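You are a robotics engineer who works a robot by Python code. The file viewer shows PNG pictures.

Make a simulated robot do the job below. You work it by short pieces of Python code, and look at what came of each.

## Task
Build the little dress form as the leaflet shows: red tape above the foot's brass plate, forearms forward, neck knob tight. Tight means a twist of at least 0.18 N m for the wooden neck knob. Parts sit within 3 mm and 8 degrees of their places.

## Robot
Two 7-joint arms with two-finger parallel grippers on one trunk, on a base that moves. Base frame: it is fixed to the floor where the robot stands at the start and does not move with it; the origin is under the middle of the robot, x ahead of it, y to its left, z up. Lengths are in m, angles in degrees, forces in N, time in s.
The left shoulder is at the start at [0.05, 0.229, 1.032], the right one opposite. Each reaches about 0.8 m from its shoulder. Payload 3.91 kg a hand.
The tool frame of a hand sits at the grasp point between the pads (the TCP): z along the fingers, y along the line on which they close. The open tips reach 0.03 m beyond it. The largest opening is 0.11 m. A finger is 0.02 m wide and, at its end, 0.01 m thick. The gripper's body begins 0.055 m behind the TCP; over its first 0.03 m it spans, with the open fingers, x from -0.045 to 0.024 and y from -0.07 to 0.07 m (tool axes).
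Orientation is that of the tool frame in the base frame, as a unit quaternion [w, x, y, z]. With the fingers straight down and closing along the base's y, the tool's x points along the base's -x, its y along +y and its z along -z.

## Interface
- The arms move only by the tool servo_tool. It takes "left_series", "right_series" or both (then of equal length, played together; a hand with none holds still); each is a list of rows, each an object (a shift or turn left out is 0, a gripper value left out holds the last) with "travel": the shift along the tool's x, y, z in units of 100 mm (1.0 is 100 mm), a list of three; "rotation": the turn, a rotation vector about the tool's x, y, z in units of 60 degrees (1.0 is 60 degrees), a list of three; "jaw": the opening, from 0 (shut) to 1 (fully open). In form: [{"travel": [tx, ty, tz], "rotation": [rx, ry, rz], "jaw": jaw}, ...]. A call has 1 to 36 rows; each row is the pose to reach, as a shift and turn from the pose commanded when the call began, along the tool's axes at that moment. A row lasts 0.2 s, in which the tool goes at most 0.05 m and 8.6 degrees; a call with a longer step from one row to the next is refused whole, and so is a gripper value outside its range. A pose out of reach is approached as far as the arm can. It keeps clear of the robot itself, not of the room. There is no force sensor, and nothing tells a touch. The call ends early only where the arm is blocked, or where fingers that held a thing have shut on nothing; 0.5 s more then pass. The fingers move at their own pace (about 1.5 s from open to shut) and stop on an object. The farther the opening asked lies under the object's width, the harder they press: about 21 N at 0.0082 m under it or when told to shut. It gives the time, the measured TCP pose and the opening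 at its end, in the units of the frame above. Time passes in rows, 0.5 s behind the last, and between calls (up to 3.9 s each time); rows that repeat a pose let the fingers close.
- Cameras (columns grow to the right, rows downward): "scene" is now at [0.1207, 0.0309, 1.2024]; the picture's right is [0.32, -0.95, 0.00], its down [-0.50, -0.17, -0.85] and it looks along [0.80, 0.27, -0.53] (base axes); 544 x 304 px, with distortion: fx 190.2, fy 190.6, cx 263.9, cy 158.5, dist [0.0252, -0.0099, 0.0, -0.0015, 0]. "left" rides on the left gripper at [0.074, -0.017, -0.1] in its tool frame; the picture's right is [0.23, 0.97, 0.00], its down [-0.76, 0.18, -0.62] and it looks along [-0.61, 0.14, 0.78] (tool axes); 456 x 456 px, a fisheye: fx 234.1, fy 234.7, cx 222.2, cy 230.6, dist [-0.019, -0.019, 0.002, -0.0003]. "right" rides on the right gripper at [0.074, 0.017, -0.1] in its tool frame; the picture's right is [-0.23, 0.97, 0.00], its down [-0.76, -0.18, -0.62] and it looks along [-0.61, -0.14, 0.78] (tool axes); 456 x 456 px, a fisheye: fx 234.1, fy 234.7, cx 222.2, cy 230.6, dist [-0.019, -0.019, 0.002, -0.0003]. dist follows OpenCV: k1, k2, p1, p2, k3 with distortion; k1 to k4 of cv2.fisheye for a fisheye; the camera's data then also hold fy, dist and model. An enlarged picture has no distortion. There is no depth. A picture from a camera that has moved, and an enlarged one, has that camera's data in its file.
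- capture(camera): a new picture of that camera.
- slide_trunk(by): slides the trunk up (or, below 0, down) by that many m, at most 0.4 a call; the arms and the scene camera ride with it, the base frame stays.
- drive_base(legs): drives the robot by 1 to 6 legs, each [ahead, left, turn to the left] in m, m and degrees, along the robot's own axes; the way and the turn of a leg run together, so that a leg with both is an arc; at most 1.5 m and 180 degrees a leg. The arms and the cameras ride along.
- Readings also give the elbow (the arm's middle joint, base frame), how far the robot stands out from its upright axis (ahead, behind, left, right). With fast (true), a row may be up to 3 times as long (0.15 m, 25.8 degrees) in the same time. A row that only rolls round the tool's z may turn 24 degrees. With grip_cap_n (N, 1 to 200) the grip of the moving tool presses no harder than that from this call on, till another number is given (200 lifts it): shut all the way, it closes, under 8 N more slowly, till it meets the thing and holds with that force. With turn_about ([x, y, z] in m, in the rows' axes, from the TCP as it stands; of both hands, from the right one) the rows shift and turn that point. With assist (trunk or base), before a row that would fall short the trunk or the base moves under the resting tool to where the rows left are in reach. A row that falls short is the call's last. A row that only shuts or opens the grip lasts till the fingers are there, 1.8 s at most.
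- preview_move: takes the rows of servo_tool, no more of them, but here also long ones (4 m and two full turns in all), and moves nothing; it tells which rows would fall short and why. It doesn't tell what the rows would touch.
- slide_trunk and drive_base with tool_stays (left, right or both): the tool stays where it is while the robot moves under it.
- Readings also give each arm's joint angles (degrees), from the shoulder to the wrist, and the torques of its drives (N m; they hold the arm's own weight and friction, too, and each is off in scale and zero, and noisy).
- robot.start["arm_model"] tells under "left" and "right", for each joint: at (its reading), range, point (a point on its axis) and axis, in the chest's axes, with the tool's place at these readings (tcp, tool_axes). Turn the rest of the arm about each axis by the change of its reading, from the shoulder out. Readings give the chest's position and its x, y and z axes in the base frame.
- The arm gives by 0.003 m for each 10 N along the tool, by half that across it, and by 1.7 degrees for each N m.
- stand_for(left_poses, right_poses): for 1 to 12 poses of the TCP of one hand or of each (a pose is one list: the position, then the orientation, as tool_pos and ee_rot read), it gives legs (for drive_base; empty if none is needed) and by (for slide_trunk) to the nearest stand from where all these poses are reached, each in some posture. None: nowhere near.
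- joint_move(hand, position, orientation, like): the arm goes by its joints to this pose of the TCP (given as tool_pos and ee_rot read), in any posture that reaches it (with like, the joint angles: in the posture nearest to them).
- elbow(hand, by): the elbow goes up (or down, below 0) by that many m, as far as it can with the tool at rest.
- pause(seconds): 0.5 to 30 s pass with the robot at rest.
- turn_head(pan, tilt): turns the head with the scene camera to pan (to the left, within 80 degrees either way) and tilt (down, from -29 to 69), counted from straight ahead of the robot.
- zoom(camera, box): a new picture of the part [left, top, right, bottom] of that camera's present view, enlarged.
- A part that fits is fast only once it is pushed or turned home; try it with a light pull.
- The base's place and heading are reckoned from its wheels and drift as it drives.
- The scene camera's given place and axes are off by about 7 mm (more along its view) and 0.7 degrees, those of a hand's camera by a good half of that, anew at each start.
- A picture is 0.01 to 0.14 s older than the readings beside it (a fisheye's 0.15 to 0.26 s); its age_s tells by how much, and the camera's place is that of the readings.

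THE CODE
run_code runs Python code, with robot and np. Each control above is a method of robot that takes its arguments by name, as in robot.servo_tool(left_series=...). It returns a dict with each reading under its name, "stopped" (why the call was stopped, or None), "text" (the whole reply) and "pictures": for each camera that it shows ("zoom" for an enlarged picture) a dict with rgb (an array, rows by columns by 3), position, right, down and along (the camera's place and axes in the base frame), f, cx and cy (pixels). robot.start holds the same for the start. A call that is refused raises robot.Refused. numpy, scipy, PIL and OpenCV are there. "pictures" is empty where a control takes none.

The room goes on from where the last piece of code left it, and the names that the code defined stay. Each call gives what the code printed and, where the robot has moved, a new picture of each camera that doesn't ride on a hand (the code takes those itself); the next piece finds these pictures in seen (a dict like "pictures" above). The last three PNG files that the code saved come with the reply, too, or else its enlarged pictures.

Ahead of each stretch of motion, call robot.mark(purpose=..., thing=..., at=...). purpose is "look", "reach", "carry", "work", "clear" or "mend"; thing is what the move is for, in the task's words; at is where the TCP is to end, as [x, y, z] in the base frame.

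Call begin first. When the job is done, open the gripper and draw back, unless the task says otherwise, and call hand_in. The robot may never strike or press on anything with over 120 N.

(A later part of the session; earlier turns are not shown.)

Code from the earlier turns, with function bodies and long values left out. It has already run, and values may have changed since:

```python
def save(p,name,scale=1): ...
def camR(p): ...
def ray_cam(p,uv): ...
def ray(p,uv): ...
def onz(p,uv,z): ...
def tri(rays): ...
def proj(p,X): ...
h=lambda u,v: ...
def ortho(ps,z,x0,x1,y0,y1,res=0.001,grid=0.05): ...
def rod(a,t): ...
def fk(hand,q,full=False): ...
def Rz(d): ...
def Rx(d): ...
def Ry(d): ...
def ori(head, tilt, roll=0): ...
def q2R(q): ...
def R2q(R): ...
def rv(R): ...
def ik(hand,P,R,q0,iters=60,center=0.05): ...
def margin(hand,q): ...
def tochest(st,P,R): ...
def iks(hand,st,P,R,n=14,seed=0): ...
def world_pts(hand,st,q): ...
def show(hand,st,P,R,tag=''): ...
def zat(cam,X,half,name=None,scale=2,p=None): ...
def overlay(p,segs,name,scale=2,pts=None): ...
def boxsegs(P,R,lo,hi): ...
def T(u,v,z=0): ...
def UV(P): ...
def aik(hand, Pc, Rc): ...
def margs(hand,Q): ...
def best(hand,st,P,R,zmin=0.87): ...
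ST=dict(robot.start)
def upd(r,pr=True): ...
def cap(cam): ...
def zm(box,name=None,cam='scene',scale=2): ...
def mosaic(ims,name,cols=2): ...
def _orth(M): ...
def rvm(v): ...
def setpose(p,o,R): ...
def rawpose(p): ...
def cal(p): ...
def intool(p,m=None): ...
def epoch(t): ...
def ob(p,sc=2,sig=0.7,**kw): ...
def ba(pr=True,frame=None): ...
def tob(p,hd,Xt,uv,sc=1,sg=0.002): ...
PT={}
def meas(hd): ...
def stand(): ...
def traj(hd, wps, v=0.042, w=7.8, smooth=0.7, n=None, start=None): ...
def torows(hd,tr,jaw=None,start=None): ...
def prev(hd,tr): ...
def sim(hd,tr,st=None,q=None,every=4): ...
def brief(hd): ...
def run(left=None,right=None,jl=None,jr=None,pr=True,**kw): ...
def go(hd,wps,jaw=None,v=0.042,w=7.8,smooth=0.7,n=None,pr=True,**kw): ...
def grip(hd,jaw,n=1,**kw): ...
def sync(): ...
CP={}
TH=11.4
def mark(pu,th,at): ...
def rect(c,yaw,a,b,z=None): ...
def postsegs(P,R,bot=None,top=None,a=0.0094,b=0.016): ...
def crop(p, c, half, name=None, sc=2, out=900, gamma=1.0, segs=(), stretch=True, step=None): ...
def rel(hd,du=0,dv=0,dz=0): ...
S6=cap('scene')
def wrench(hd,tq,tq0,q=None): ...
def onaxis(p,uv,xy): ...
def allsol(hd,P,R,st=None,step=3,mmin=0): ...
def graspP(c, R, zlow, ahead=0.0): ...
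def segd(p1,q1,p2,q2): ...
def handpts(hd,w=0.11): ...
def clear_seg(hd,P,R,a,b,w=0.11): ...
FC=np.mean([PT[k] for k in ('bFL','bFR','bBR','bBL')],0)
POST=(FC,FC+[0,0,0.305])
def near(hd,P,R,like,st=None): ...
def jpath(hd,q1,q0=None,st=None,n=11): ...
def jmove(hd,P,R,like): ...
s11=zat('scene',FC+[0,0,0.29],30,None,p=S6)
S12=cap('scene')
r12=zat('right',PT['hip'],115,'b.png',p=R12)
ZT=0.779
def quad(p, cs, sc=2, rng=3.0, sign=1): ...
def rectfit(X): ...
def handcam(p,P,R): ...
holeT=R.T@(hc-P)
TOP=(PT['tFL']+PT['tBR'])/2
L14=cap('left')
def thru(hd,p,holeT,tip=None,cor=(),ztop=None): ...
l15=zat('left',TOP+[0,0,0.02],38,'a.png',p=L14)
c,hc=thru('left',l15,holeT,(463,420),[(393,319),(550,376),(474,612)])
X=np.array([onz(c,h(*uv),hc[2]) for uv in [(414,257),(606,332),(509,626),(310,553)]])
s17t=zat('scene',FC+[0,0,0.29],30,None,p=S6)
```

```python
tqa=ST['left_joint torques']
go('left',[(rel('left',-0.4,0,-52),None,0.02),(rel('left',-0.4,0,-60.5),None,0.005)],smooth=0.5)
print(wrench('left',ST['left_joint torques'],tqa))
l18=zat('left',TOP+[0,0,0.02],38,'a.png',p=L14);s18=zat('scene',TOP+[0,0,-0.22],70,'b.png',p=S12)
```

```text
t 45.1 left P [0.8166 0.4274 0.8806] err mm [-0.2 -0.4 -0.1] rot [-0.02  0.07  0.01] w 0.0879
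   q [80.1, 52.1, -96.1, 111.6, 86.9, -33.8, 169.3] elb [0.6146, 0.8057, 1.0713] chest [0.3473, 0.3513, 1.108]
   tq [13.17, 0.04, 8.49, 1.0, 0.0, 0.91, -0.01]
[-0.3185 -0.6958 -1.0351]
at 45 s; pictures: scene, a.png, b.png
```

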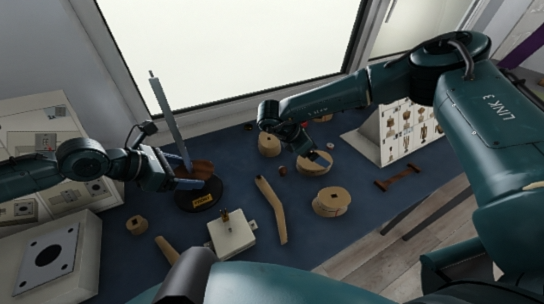

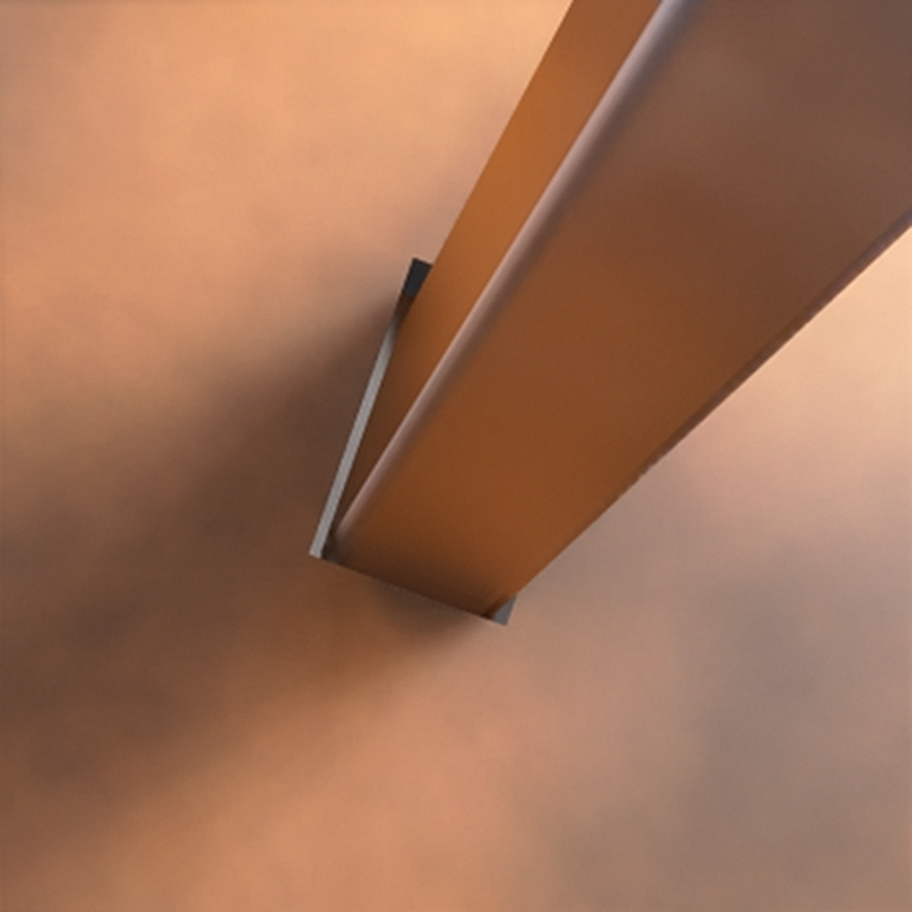

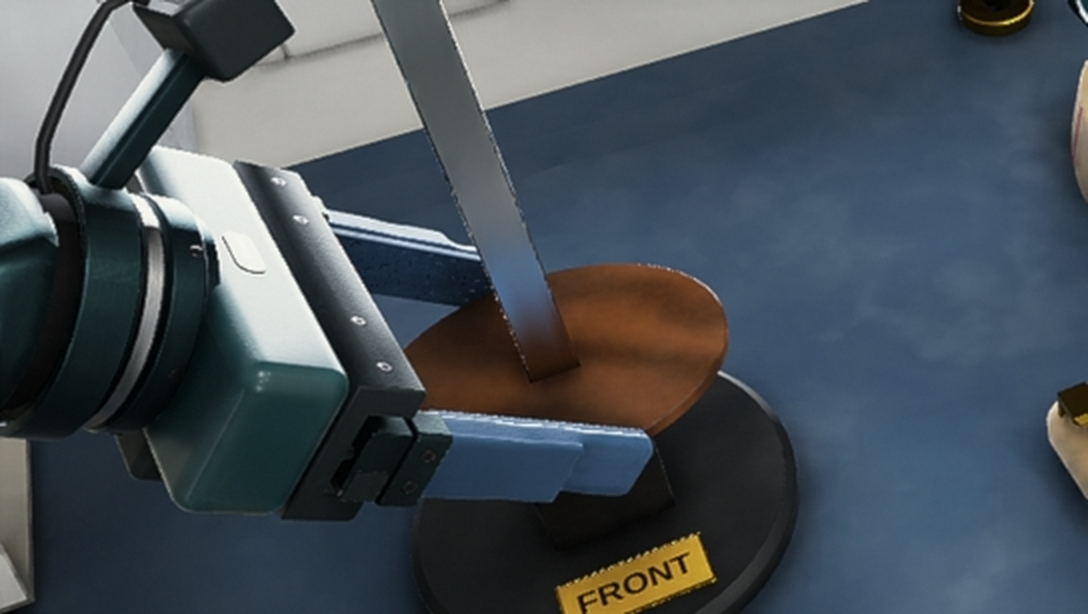

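```python
P0,R0_=CP['left'];Prel=P0-[0,0,0.002]
t1=traj('left',[(Prel,R0_,0.003)],smooth=0)
t2=traj('left',[(Prel-R0_[:,2]*0.06,R0_,0.03),([0.78,0.56,1.04],ori(-65,78))],start=(Prel,R0_));prev('left',t1+t2);sim('left',t1+t2,every=3)
cs=quad(r12,[(443,452),(483,446),(493,508),(452,516)]);P,R=meas('right');c=handcam(r12,P,R);X=np.array([onz(c,uv,PT['hip'][2]) for uv in cs]);hc,hy,la,lb=rectfit(X);print(hc,hy,la,lb,PT['hip'])
ortho([c],PT['hip'][2],0.76,0.88,-0.03,0.12,0.0002,0.02).save('a.png')
```

```text
left 9 rows: every row is in reach
0 [ 79.  52. -95. 111.  87. -34. 169.] m 3 e 0.0 elb [0.61 0.81 1.07]
3 [ 81.  62. -90. 118.  96. -38. 162.] m 10 e 0.0 elb [0.57 0.84 1.08]
6 [ 71.  81. -76. 121. 135. -30. 125.] m 23 e 0.0 elb [0.48 0.88 1.09]
8 [ 65.  87. -70. 121. 158. -30. 104.] m 6 e 0.0 elb [0.45 0.89 1.1 ]
[0.8204 0.0423 0.8125] 89.49007382263974 0.01618786621673428 0.010224474903126607 [0.822  0.0413 0.8125]
at 45 s; pictures: scene, a.png
```

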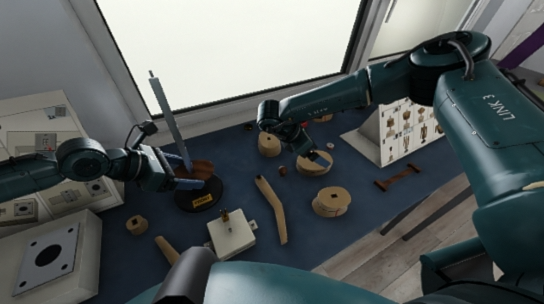

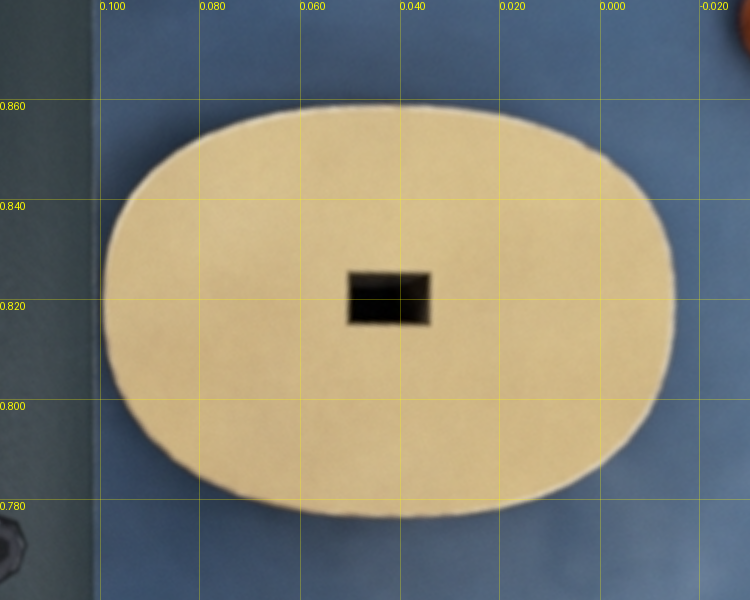

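```python
t2=traj('left',[(Prel-R0_[:,2]*0.06,R0_,0.03),([0.78,0.56,1.05],ori(-70,75))],start=(Prel,R0_))
mark('clear','plate',t2[-1][0])
run(left=t1+[t1[-1]]+t2,jl=[0.07]*len(t1)+[0.11]*(1+len(t2)))
def pick(hd,P,R,jaw,thing,v=0.025,via=()):
    mark('reach',thing,P);bias=meas(hd)[0]-CP[hd][0]
    tr=traj(hd,list(via)+[(P-0.6*bias,R)],v=v)
    return run(**{hd:tr+[tr[-1]],'j'+hd[0]:[None]*len(tr)+[jaw]})
Rh=ori(-90,47);Ph=graspP([0.8178,0.0421],Rh,0.004,0.004)
pick('right',Ph,Rh,0.065,'hip piece')
R19=cap('right');L19=cap('left');r19=zat('right',PT['hip'],38,'a.png',p=R19);r19w=zat('right',PT['hip'],125,'b.png',p=R19)
l19t=zat('left',TOP,30,None,p=L19);s19t=zat('scene',FC+[0,0,0.29],30,None,p=S6);l19f=zat('left',FC+[0,0,0.03],70,None,p=L19);mosaic([l19t,l19f,s19t],'c.png')
```

```text
t 48.1 left P [0.7805 0.5595 1.0494] err mm [ 0.5 -0.5 -0.6] rot [-0.15 -0.12  0.1 ] w 0.1099
   q [72.4, 84.9, -73.6, 117.7, 154.1, -38.3, 109.0] elb [0.4597, 0.8855, 1.1002] chest [0.3473, 0.3513, 1.108]
   tq [8.24, 1.61, 8.16, 0.64, 0.59, 0.51, -0.03]
t 50.2 right P [0.8175 0.0513 0.8104] err mm [-1.   0.6  1.2] rot [-0.08 -0.11 -0.04] w 0.0822
   q [92.1, 27.1, -125.1, 89.0, -109.5, 97.8, 154.5] elb [0.6749, -0.0128, 1.1059] chest [0.3473, 0.3513, 1.108]
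   tq [13.51, 1.57, 4.1, -0.64, 0.0, 0.53, -0.07]
at 50 s; pictures: scene, a.png, b.png, c.png
```

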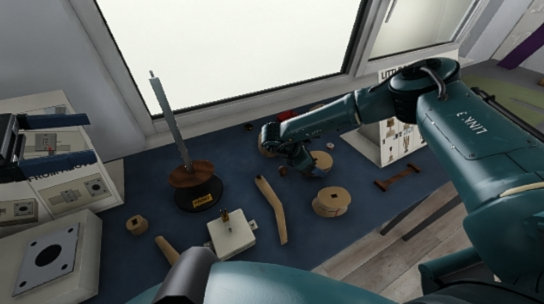

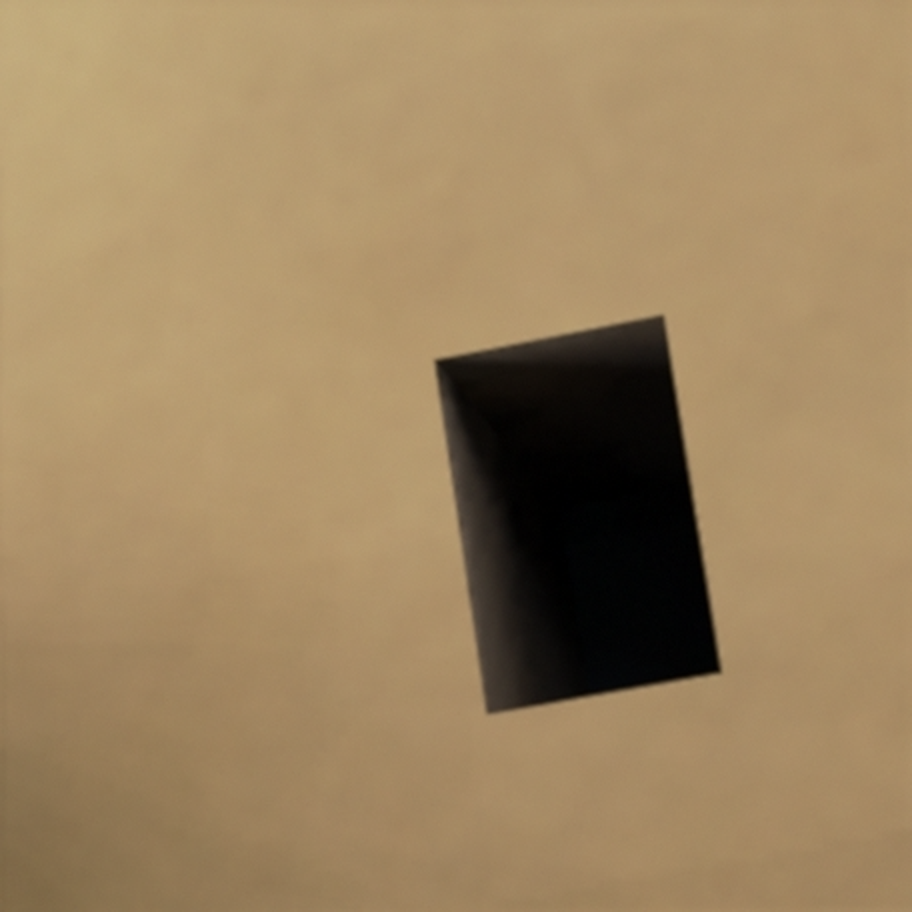

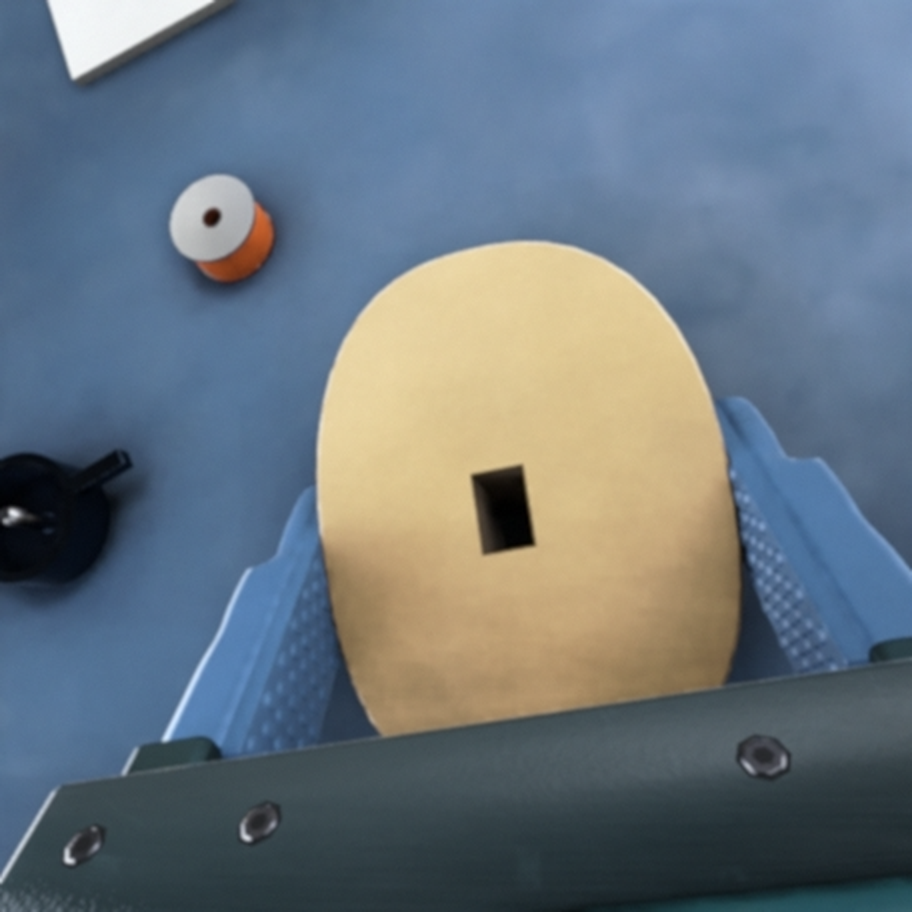

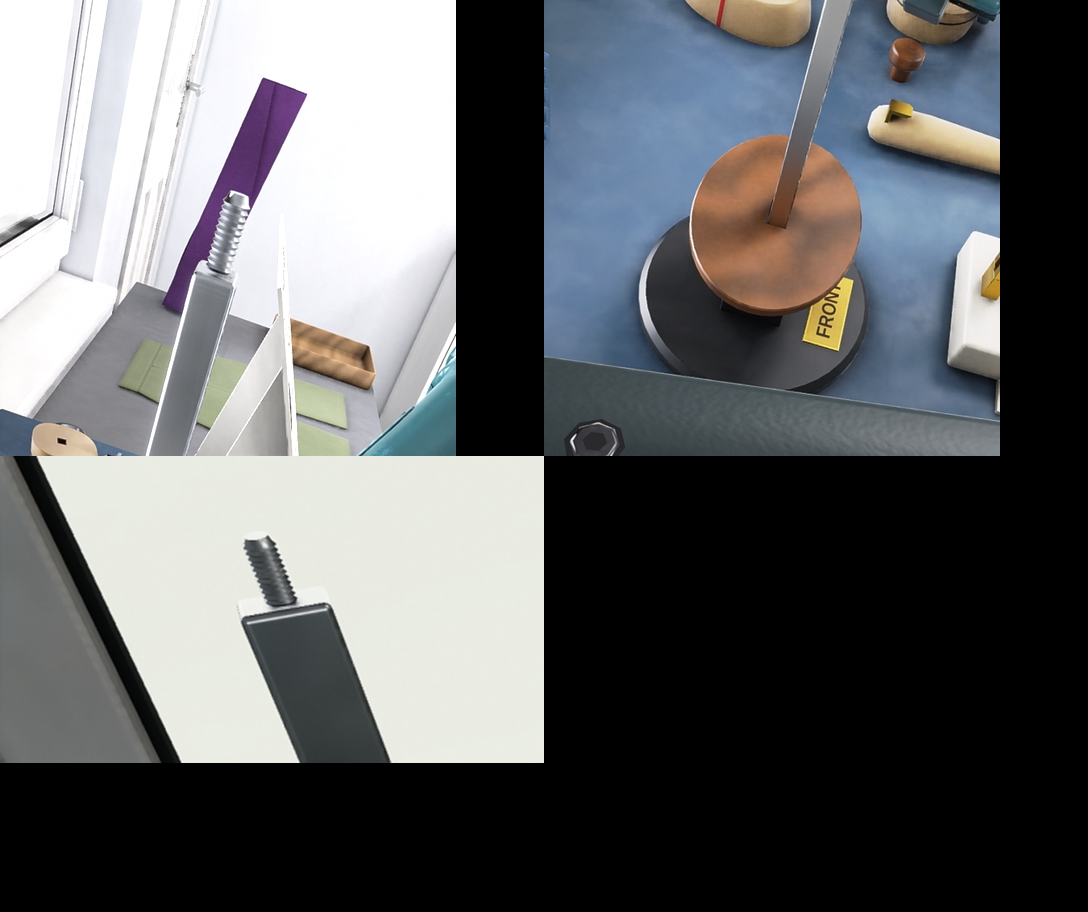

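```python
ob(r19w,bobbin=(211,217),leafB=(73,80));ob(l19t,1,tip2=(240,192),chest=(62,441));ob(s19t,1,tip2=(256,535.5-456));ob(l19f,1,pFL=(840-544,351),pBL=(803-544,342))
ba();print(PT['tip2'],UV(PT['tip2']))
TOP=PT['tip2']-[0,0,0.0123]
def inhand(hd,p,cs,ztop):
    cs=quad(p,cs);P,R=meas(hd);R=_orth(R+CP[hd][1]);c=handcam(p,P,R);X=np.array([onz(c,uv,ztop) for uv in cs]);hc,hy,la,lb=rectfit(X);print('hole',hc,hy,la,lb)
    return R.T@(hc-P),hy,(X-P)@R
holeT,hy,XT=inhand('right',r19,[(435,360),(664,315),(721,672),(487,714)],PT['hip'][2]);HH=0.0335
Rp=Rz(180+TH+90-hy)@CP['right'][1];Pp=TOP+[0,0,0.0123+HH+0.003]-Rp@holeT;P0,R0_=CP['right'];print(Pp)
tr=traj('right',[(P0+[0,0,0.06],None,0.025),([0.88,0.12,0.98],Rz(70)@R0_),([0.88,0.27,Pp[2]+0.012],Rz(160)@R0_),(Pp+[0,0,0.012],Rp,0.03),(Pp,Rp,0.01)]);prev('right',tr);sim('right',tr,every=3)
for P,R in tr[-12:]: print(P+R@holeT,round(clear_seg('right',P,R,*POST,0.082),3),round(np.linalg.norm((P+R@holeT-TOP)[:2]),3))
print('camera to post axis',clear_seg('right',Pp-[0,0,0.27],Rp,TOP-[0,0,0.24],TOP,0.09))
```

```text
scene [0.9681 1.6774 0.2211] [-0.0229  0.3397 -0.6671]
left [-0.8254 -0.5563  0.0799] [-0.3994  0.0528  0.5527]
right [-4.7578 -2.8492  1.2862] [0.0044 0.0703 0.0642]
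epochs [[-0.0043 -0.0028  0.0021]
 [ 0.     -0.      0.    ]] finger [-0.0001 -0.0017] rms 0.8903064934877521
bad [('right', 'right', 10.4, np.float64(3.3))]
[0.8219 0.4118 1.1272] [0.8871 0.2413 1.1272]
hole [0.82   0.0419 0.8125] 89.60498107886433 0.01682429740190251 0.01081619047580951
[0.8263 0.4032 1.1616]
right 31 rows: right hand would fall short: row 28 (row 28: the arm would meet the robot's body; short by 0.017 m and 199.0 degrees; another posture of the arm reaches the last pose; with assist the robot looks for a place from which the rows are in reach)
0 [  93.   28. -124.   90. -110.   99.  154.] m 16 e 0.0 elb [ 0.67 -0.02  1.11]
3 [ 100.   31. -122.   97. -110.  103.  148.] m 12 e 0.0 elb [ 0.66 -0.03  1.14]
6 [ 106.   33. -122.  106. -119.   96.  134.] m 19 e 0.0 elb [ 0.65 -0.04  1.17]
9 [ 110.   38. -120.  113. -126.   86.  116.] m 27 e 0.0 elb [ 0.63 -0.06  1.19]
12 [ 113.   45. -115.  116. -128.   73.   94.] m 28 e 0.0 elb [ 0.6  -0.09  1.19]
15 [ 115.   49. -109.  116. -118.   60.   68.] m 28 e 0.0 elb [ 0.58 -0.11  1.2 ]
18 [ 116.   50. -101.  109.  -96.   52.   34.] m 35 e 0.0 elb [ 0.58 -0.11  1.2 ]
21 [112.  45. -91.  96. -71.  56.  -2.] m 48 e 0.0 elb [ 0.6  -0.09  1.2 ]
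24 [109.  34. -82.  82. -56.  67. -26.] m 48 e 0.0 elb [ 0.64 -0.04  1.2 ]
27 [106.  21. -78.  74. -50.  74. -39.] m 41 e 0.0 elb [0.67 0.02 1.19]
30 [104.  17. -78.  71. -49.  75. -44.] m 40 e 0.0 elb [0.68 0.04 1.19]
[0.8858 0.2252 1.1077] 0.147 0.197
[0.8847 0.2386 1.1242] 0.134 0.184
[0.8835 0.2519 1.1406] 0.122 0.171
[0.8823 0.2651 1.1571] 0.112 0.159
[0.8796 0.2799 1.1715] 0.103 0.144
[0.8703 0.3035 1.1757] 0.085 0.119
[0.8582 0.3307 1.1757] 0.065 0.089
[0.8461 0.3577 1.1757] 0.047 0.059
[0.8341 0.3846 1.1757] 0.038 0.03
[0.8242 0.4067 1.174 ] 0.037 0.006
[0.8219 0.4118 1.167 ] 0.037 0.0
[0.8219 0.4118 1.1637] 0.037 0.0
camera to post axis 0.02013037416605638
at 50 s; pictures: scene
```

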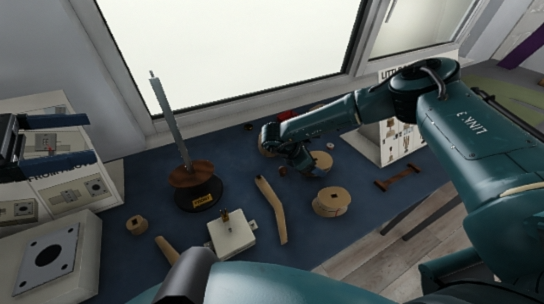

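```python
def torows(hd,tr,jaw=None,start=None):
    P0,R0=start or CP[hd];rows=[];last=np.zeros(3)
    for i,(P,R) in enumerate(tr):
        r=rv(R0.T@R);a=np.linalg.norm(r)
        if a>1e-6:
            r2=r*(a-2*np.pi)/a
            if np.linalg.norm(r2-last)<np.linalg.norm(r-last): r=r2
        last=r
        row={'travel':[float(x) for x in R0.T@(P-P0)/0.1],'rotation':[float(x) for x in np.degrees(r)/60]}
        j=jaw[i] if isinstance(jaw,(list,np.ndarray)) else jaw
        if j is not None: row['jaw']=float(np.clip(j/0.11,0,1))
        rows.append(row)
    return rows
def ok(hd,tr): assert 'every row' in prev(hd,tr)['text']
ok('right',tr)
mark('carry','hip piece',Pp-[0,0,0.265])
run(right=tr)
r20=zat('right',PT['hip'],38,'a.png',p=R19);l20=zat('left',TOP,70,'b.png',p=L19);s20=zat('scene',TOP+[0,0,0.02],65,'c.png',p=S12)
```

```text
right 31 rows: every row is in reach
t 56.8 right P [0.8271 0.4044 1.1632] err mm [0.8 1.2 1.6] rot [0.18 0.11 0.02] w 0.0822
   q [108.5, 17.1, -84.6, 71.2, -42.4, 72.3, -47.0] elb [0.6783, 0.0416, 1.202] chest [0.3474, 0.3514, 1.1079]
   tq [14.81, 1.81, 6.24, -1.63, 0.74, -0.51, 0.0]
at 57 s; pictures: scene, a.png, b.png, c.png
```

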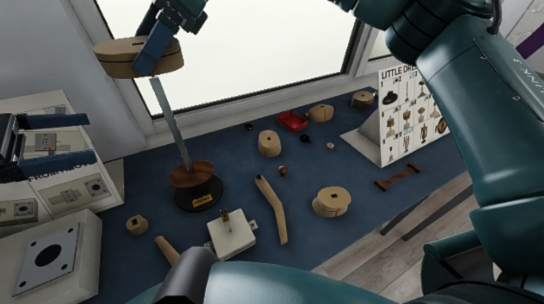

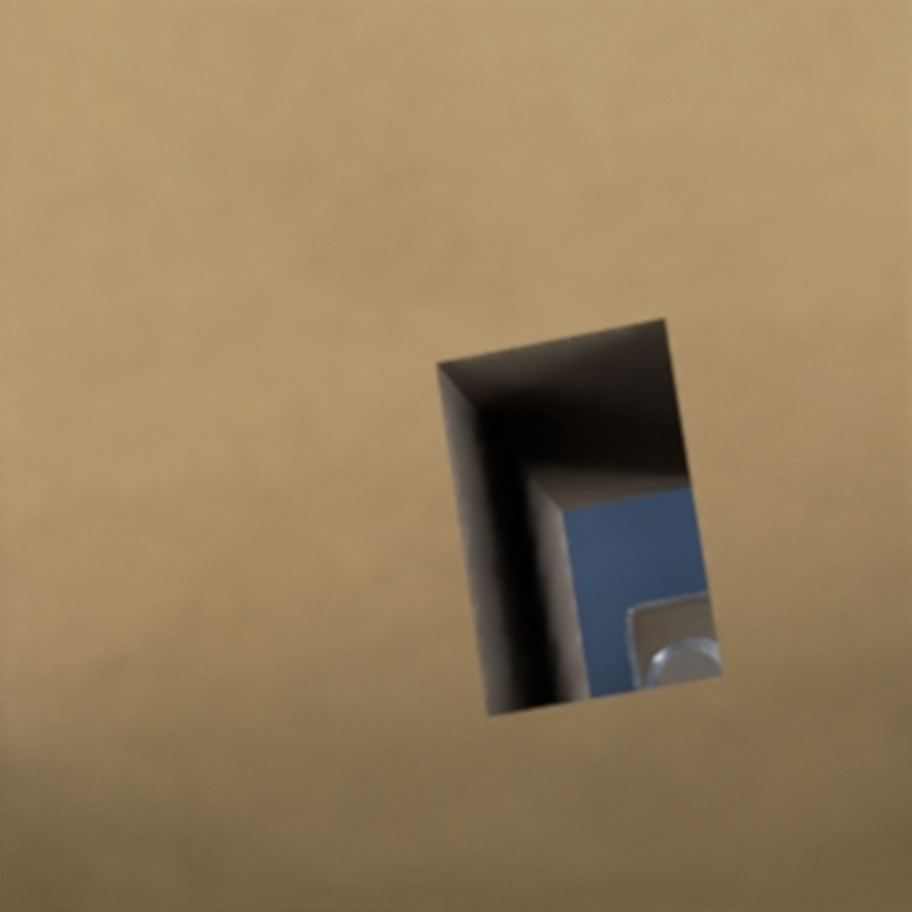

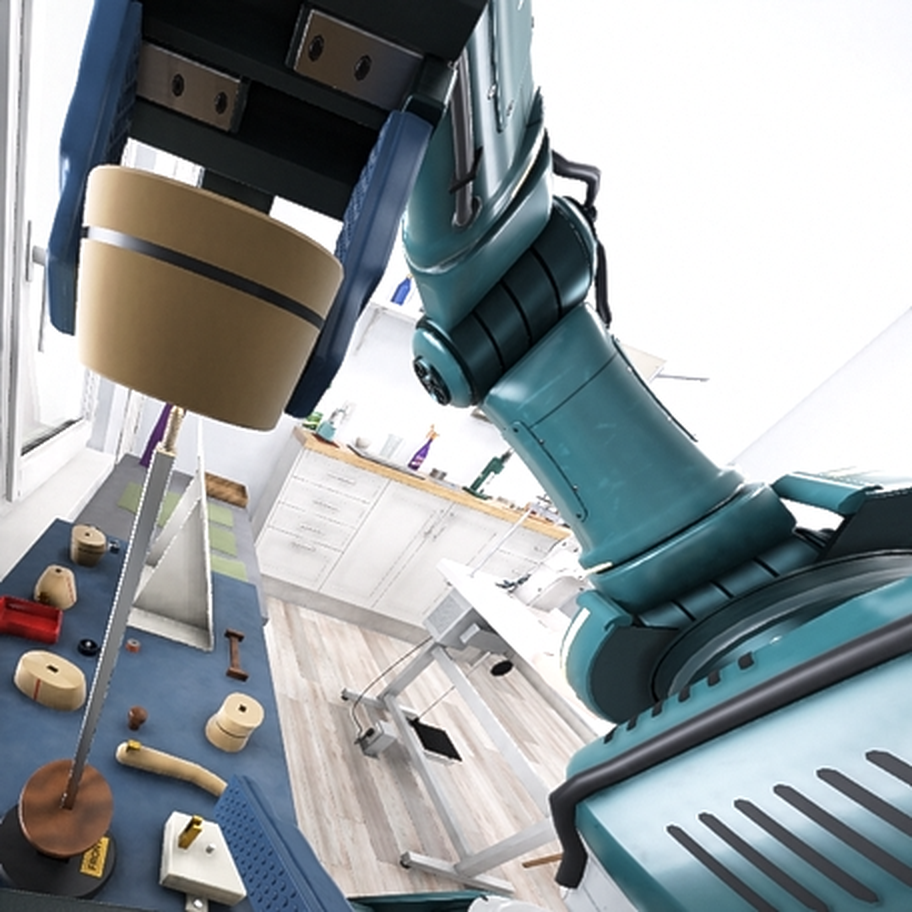

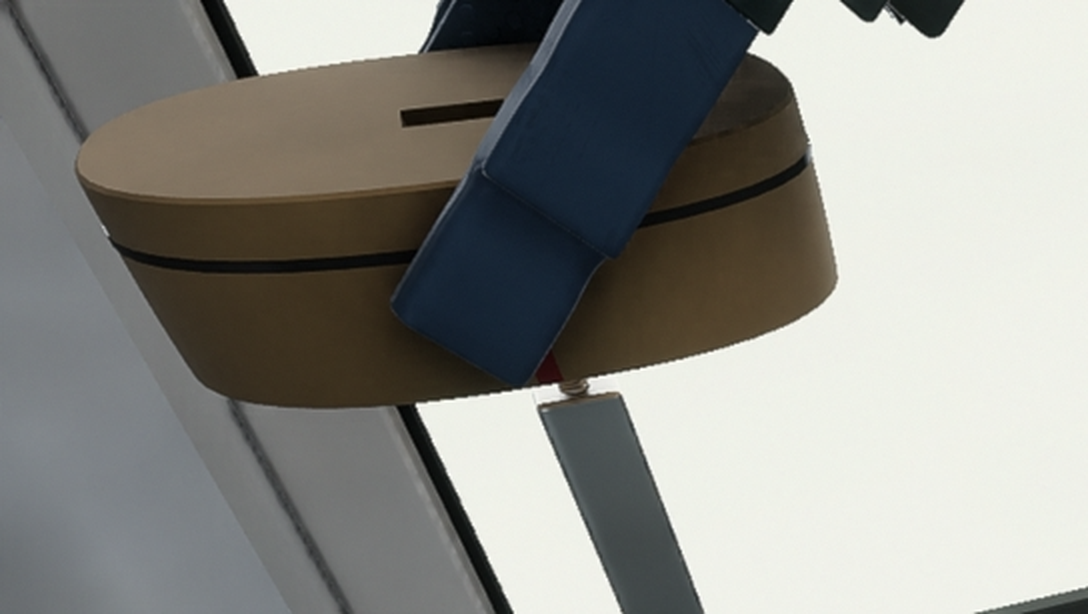

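```python
def gap(hd,p,holeT,HH,topc,botc,postc,extra=()):
    P,R=meas(hd);R=_orth(R+CP[hd][1]);c=handcam(p,P,R);hc=P+R@holeT
    a=onz(c,h(*topc),hc[2]);b=onz(c,h(*botc),hc[2]-HH);d=onz(c,h(*postc),TOP[2])
    sg=np.sign(UV(a-hc)[:2]);o=UV(d-b)*1000
    print('top corner',UV(a-hc)*1000,'bottom-top',UV(b-a)*1000,'post-bottom',o);mv=o[:2]+sg*0.55
    for uv in extra: print('extra',UV(onz(c,h(*uv),TOP[2])-d)*1000)
    print('move',mv,'height',-o[2]);return mv,-o[2]
mv,hh=gap('right',r20,holeT,HH,(436,363),(563,512),(624,604),[(707,591),(635,690)])
```

```text
top corner [-5.351   8.2619  0.    ] bottom-top [  0.272    0.0104 -33.5   ] post-bottom [  0.7034  -2.6155 -16.9609]
extra [ 5.4223 -0.1394  0.    ]
extra [-0.1634 -5.6574  0.    ]
move [ 0.1534 -2.0655] height 16.960907124778267
at 57 s; pictures: none, as the robot has not moved
```

```python
go('right',[(rel('right',0.15,-1.9,-3),None,0.004),(rel('right',0.15,-1.9,-14.5),None,0.008)],smooth=0.3)
r21=zat('right',PT['hip'],38,'a.png',p=R19)
```

```text
t 57.8 right P [0.8272 0.4012 1.1474] err mm [ 0.3 -0.1  0.3] rot [ 0.14  0.13 -0.07] w 0.0822
   q [107.0, 18.1, -85.0, 73.1, -43.2, 70.9, -47.3] elb [0.6793, 0.0373, 1.1976] chest [0.3474, 0.3513, 1.1079]
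   tq [14.62, 1.75, 6.14, -1.69, 0.7, -0.66, 0.0]
at 58 s; pictures: scene, a.png
```

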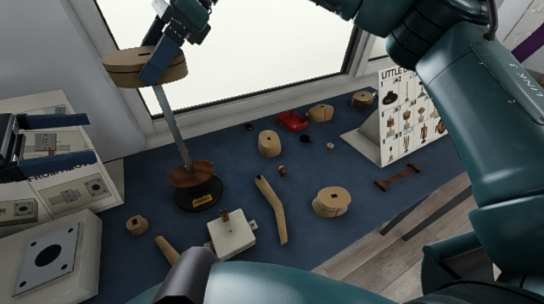

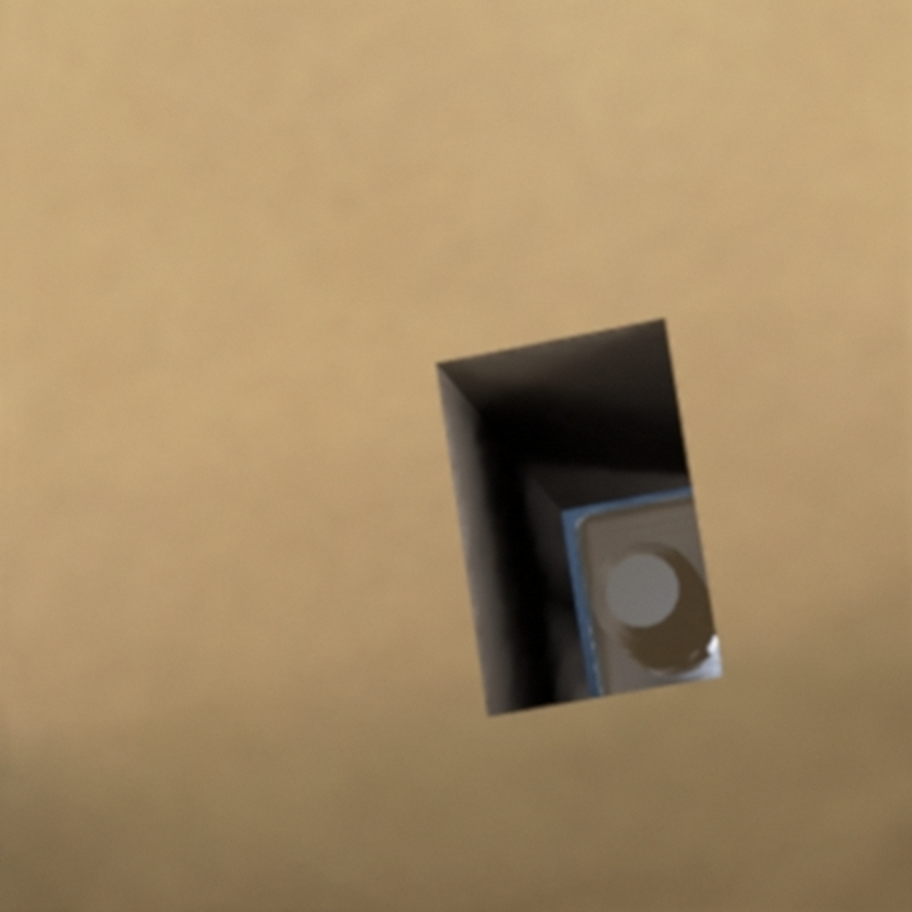

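```python
mv,hh=gap('right',r21,holeT,HH,(436,363),(563,512),(573,515))
tqa=ST['right_joint torques']
go('right',[(rel('right',mv[0]*.8,mv[1]*.8,0),None,0.002),(rel('right',mv[0]*.8,mv[1]*.8,-7),None,0.003)],smooth=0.2)
print(wrench('right',ST['right_joint torques'],tqa))
r22=zat('right',PT['hip'],38,'a.png',p=R19)
```

```text
top corner [-5.3451  8.2655  0.    ] bottom-top [  0.2616   0.0017 -33.5   ] post-bottom [ 0.4025 -0.0099 -1.1593]
move [-0.1475  0.5401] height 1.1593222178258866
t 58.7 right P [0.8263 0.4029 1.1424] err mm [-0.4  1.2  2.3] rot [ 0.14  0.13 -0.07] w 0.0822
   q [106.5, 18.3, -85.3, 73.9, -43.6, 70.1, -47.3] elb [0.6785, 0.0328, 1.1958] chest [0.3474, 0.3513, 1.1078]
   tq [14.15, 2.55, 6.42, -0.96, 0.62, -0.68, -0.01]
[ 0.1595 -0.2594 -0.1106]
at 59 s; pictures: scene, a.png
```

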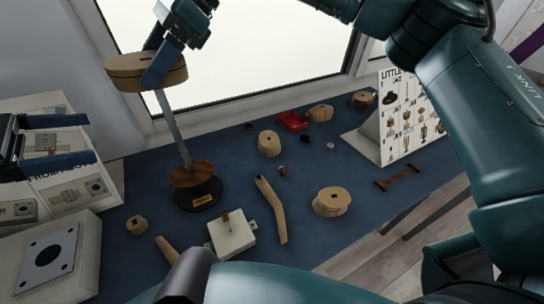

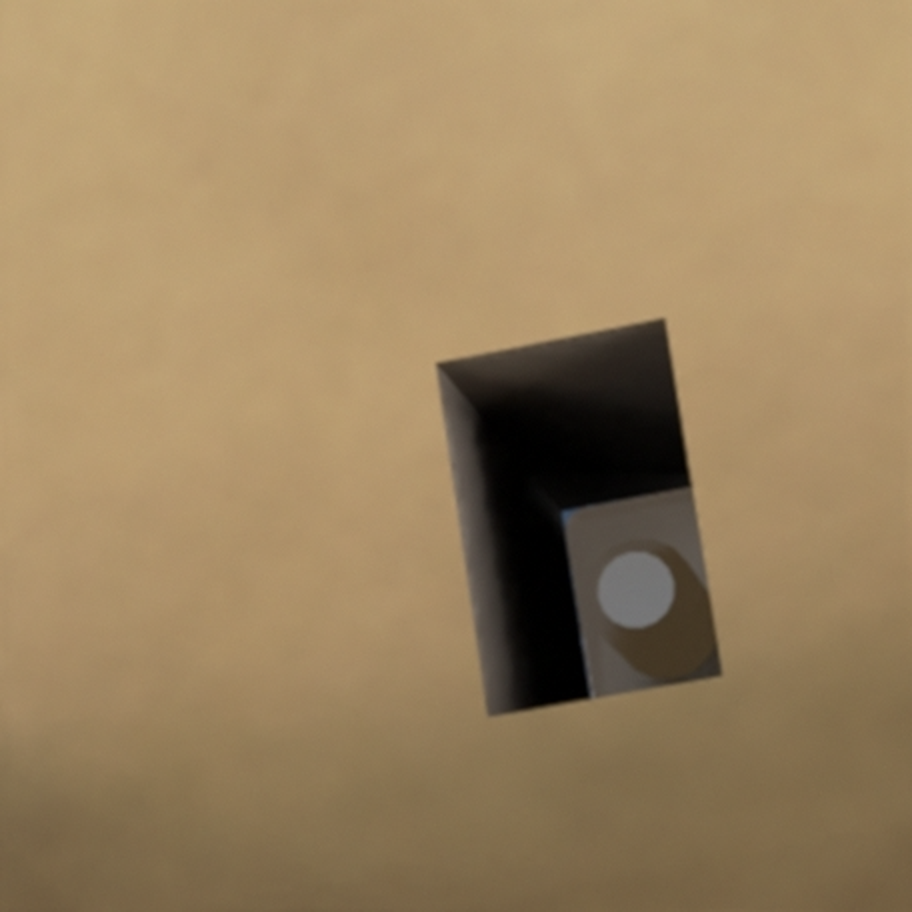

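```python
tr=traj('right',[(rel('right',0,0,-30),None,0.015),(rel('right',0,0,-232),None,0.028),(rel('right',0,0,-243.5),None,0.006)],smooth=0.7);ok('right',tr)
run(right=tr)
r23=zat('right',PT['hip'],38,'a.png',p=R19);l23=zat('left',FC+[0,0,0.05],60,'b.png',p=L19);s23=zat('scene',PT['p5'],30,'c.png',p=S12)
```

```text
right 13 rows: every row is in reach
t 61.6 right P [0.8253 0.403  0.8971] err mm [-1.4  1.3  0.5] rot [ 0.14  0.13 -0.07] w 0.0822
   q [84.1, 20.7, -96.2, 80.7, -53.8, 50.2, -60.5] elb [0.6869, 0.0231, 1.0749] chest [0.3474, 0.3513, 1.1075]
   tq [14.47, 1.69, 6.24, 0.64, 0.67, -0.38, 0.0]
at 62 s; pictures: scene, a.png, b.png, c.png
```

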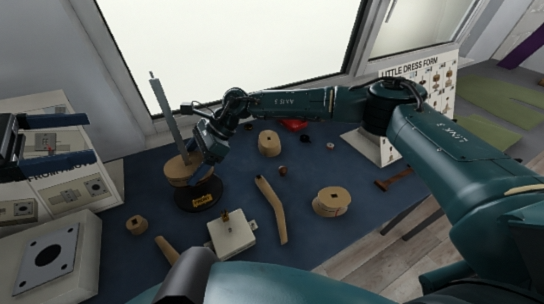

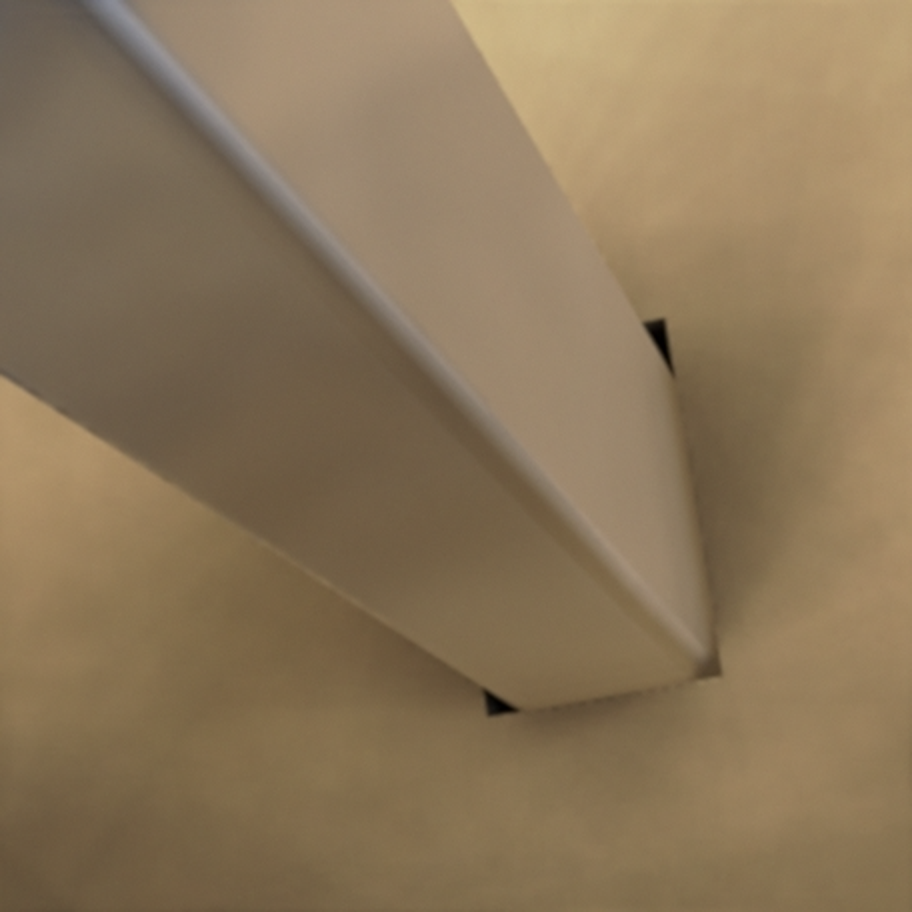

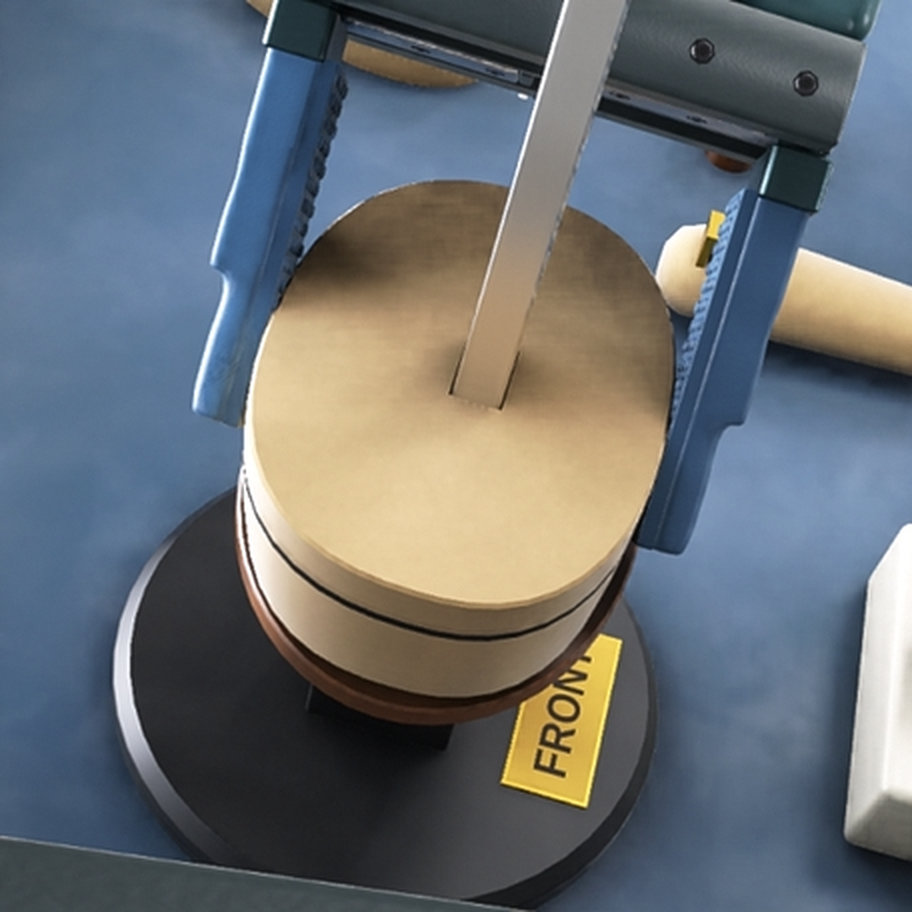

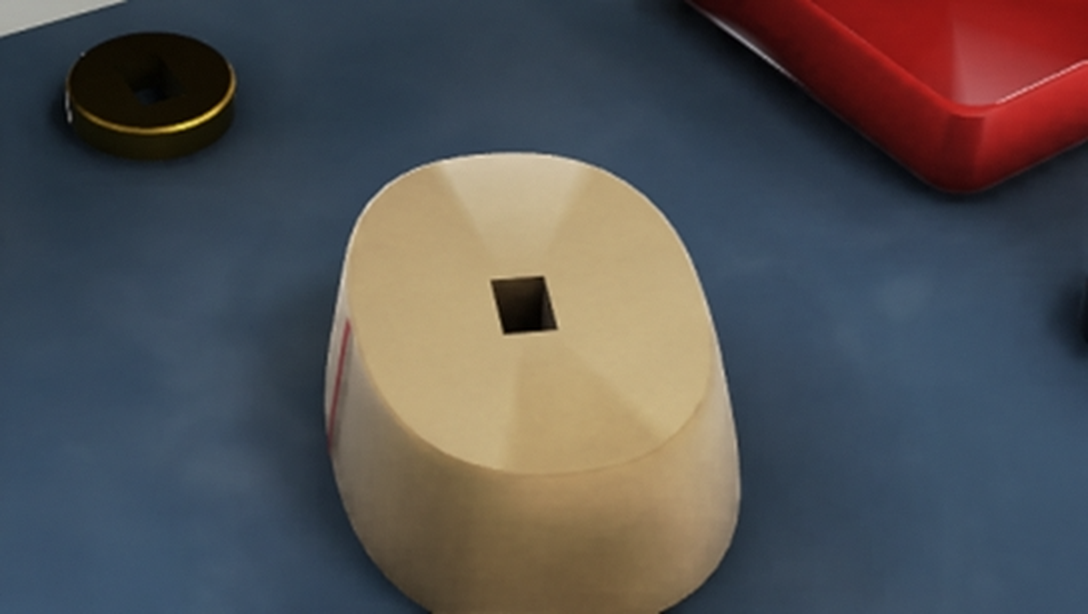

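```python
cs=quad(s23,[(490,279),(545,276),(558,330),(502,335)]);ob(s23,p5=(cs.mean(0)+.5)*2-.5,collar=(151,80));ba(False)
hc5,hy5,la,lb=rectfit(np.array([onz(cal(s23),uv,PT['p5'][2]) for uv in cs]));print(hc5,hy5,la,lb,PT['p5'])
hy5=(hy5+90)%180-90
R5=ori(hy5,47);c5=PT['p5']+Rz(hy5)@[0,-0.0027,0];P5=graspP(c5,R5,0.004,0.001)
def release(hd,dz,jaw0,jaw1,wps,thing,back=0.06,do=True):
    P0,R0_=CP[hd];Prel=P0-[0,0,dz]
    t1=traj(hd,[(Prel,R0_,0.003)],smooth=0) if dz else []
    t2=traj(hd,[(Prel-R0_[:,2]*back,R0_,0.03)]+list(wps),start=(Prel,R0_));ok(hd,t1+t2)
    print('post clearance',[float(round(clear_seg(hd,P,R,*POST,jaw1),3)) for P,R in t2])
    if not do: sim(hd,t2,every=3);return t2
    mark('clear',thing,t2[-1][0])
    run(**{hd:t1+[(Prel,R0_)]+t2,'j'+hd[0]:[jaw0]*len(t1)+[jaw1]*(1+len(t2))})
FC=np.mean([PT[k] for k in ('bFL','bFR','bBR','bBL')],0);POST=(FC,FC+[0,0,0.305])
wps=[([0.90,0.24,0.95],ori(55,47)),(P5+[-0.01,0,0.06],R5)]
t2=release('right',0.002,0.065,0.11,wps,'hip piece',0.08,do=False)
```

```text
[0.9581 0.1557 0.815 ] 172.10554485081352 0.016749942342808254 0.010818946260169179 [0.9581 0.1557 0.815 ]
right 20 rows: every row is in reach
post clearance [0.028, 0.047, 0.06, 0.066, 0.069, 0.074, 0.081, 0.091, 0.104, 0.118, 0.129, 0.141, 0.155, 0.166, 0.173, 0.178, 0.178, 0.178, 0.179]
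0 [ 84.  22. -96.  81. -54.  52. -61.] m 45 e 0.0 elb [0.68 0.02 1.08]
3 [ 88.  31. -92.  84. -53.  56. -59.] m 54 e 0.0 elb [ 0.67 -0.03  1.1 ]
6 [ 92.  40. -97.  93. -62.  43. -38.] m 50 e 0.0 elb [ 0.64 -0.07  1.11]
9 [  99.   45. -107.   99.  -82.   31.   -5.] m 40 e 0.0 elb [ 0.62 -0.09  1.14]
12 [  97.   46. -110.  104. -121.   34.   45.] m 37 e 0.0 elb [ 0.62 -0.09  1.13]
15 [  88.   44. -104.  104. -141.   52.   72.] m 23 e 0.0 elb [ 0.62 -0.08  1.1 ]
18 [  84.   40. -102.  100. -147.   64.   86.] m 17 e 0.0 elb [ 0.64 -0.07  1.08]
at 62 s; pictures: scene
```

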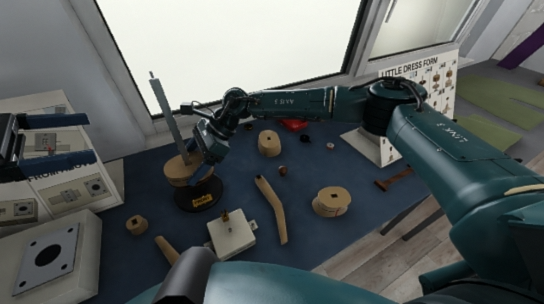

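```python
release('right',0.002,0.065,0.11,wps,'hip piece',0.08)
R24=cap('right');r24=zat('right',PT['p5'],110,None,p=R24);r24h=zat('right',PT['p5'],38,None,p=R24)
P,R=meas('right');c=handcam(r24,P,R)
overlay(c,[rect(PT['p5'],hy5,0.0168,0.0108),(rect(c5,hy5,0.114,0.082,ZT),(0,255,0))],'a.png')
def tippics(name):
    global lt,st_
    lt=zat('left',TOP,30,None,p=L19);st_=zat('scene',FC+[0,0,0.29],30,None,p=S6);f=zat('left',FC+[0,0,0.08],70,None,p=L19);g=zat('scene',FC+[0,0,0.06],75,None,p=S12);mosaic([lt,f,st_,g],name)
tippics('b.png')
```

```text
right 20 rows: every row is in reach
post clearance [0.028, 0.047, 0.06, 0.066, 0.069, 0.074, 0.081, 0.091, 0.104, 0.118, 0.129, 0.141, 0.155, 0.166, 0.173, 0.178, 0.178, 0.178, 0.179]
t 66.6 right P [0.9335 0.1557 0.8683] err mm [-0.6  0.8 -1.4] rot [0.48 0.21 0.22] w 0.1103
   q [91.4, 38.1, -111.6, 100.3, -144.0, 60.6, 91.9] elb [0.6456, -0.0653, 1.1093] chest [0.3487, 0.3506, 1.109]
   tq [13.48, 0.76, 5.59, 0.06, -0.54, 0.03, 0.07]
at 67 s; pictures: scene, a.png, b.png
```

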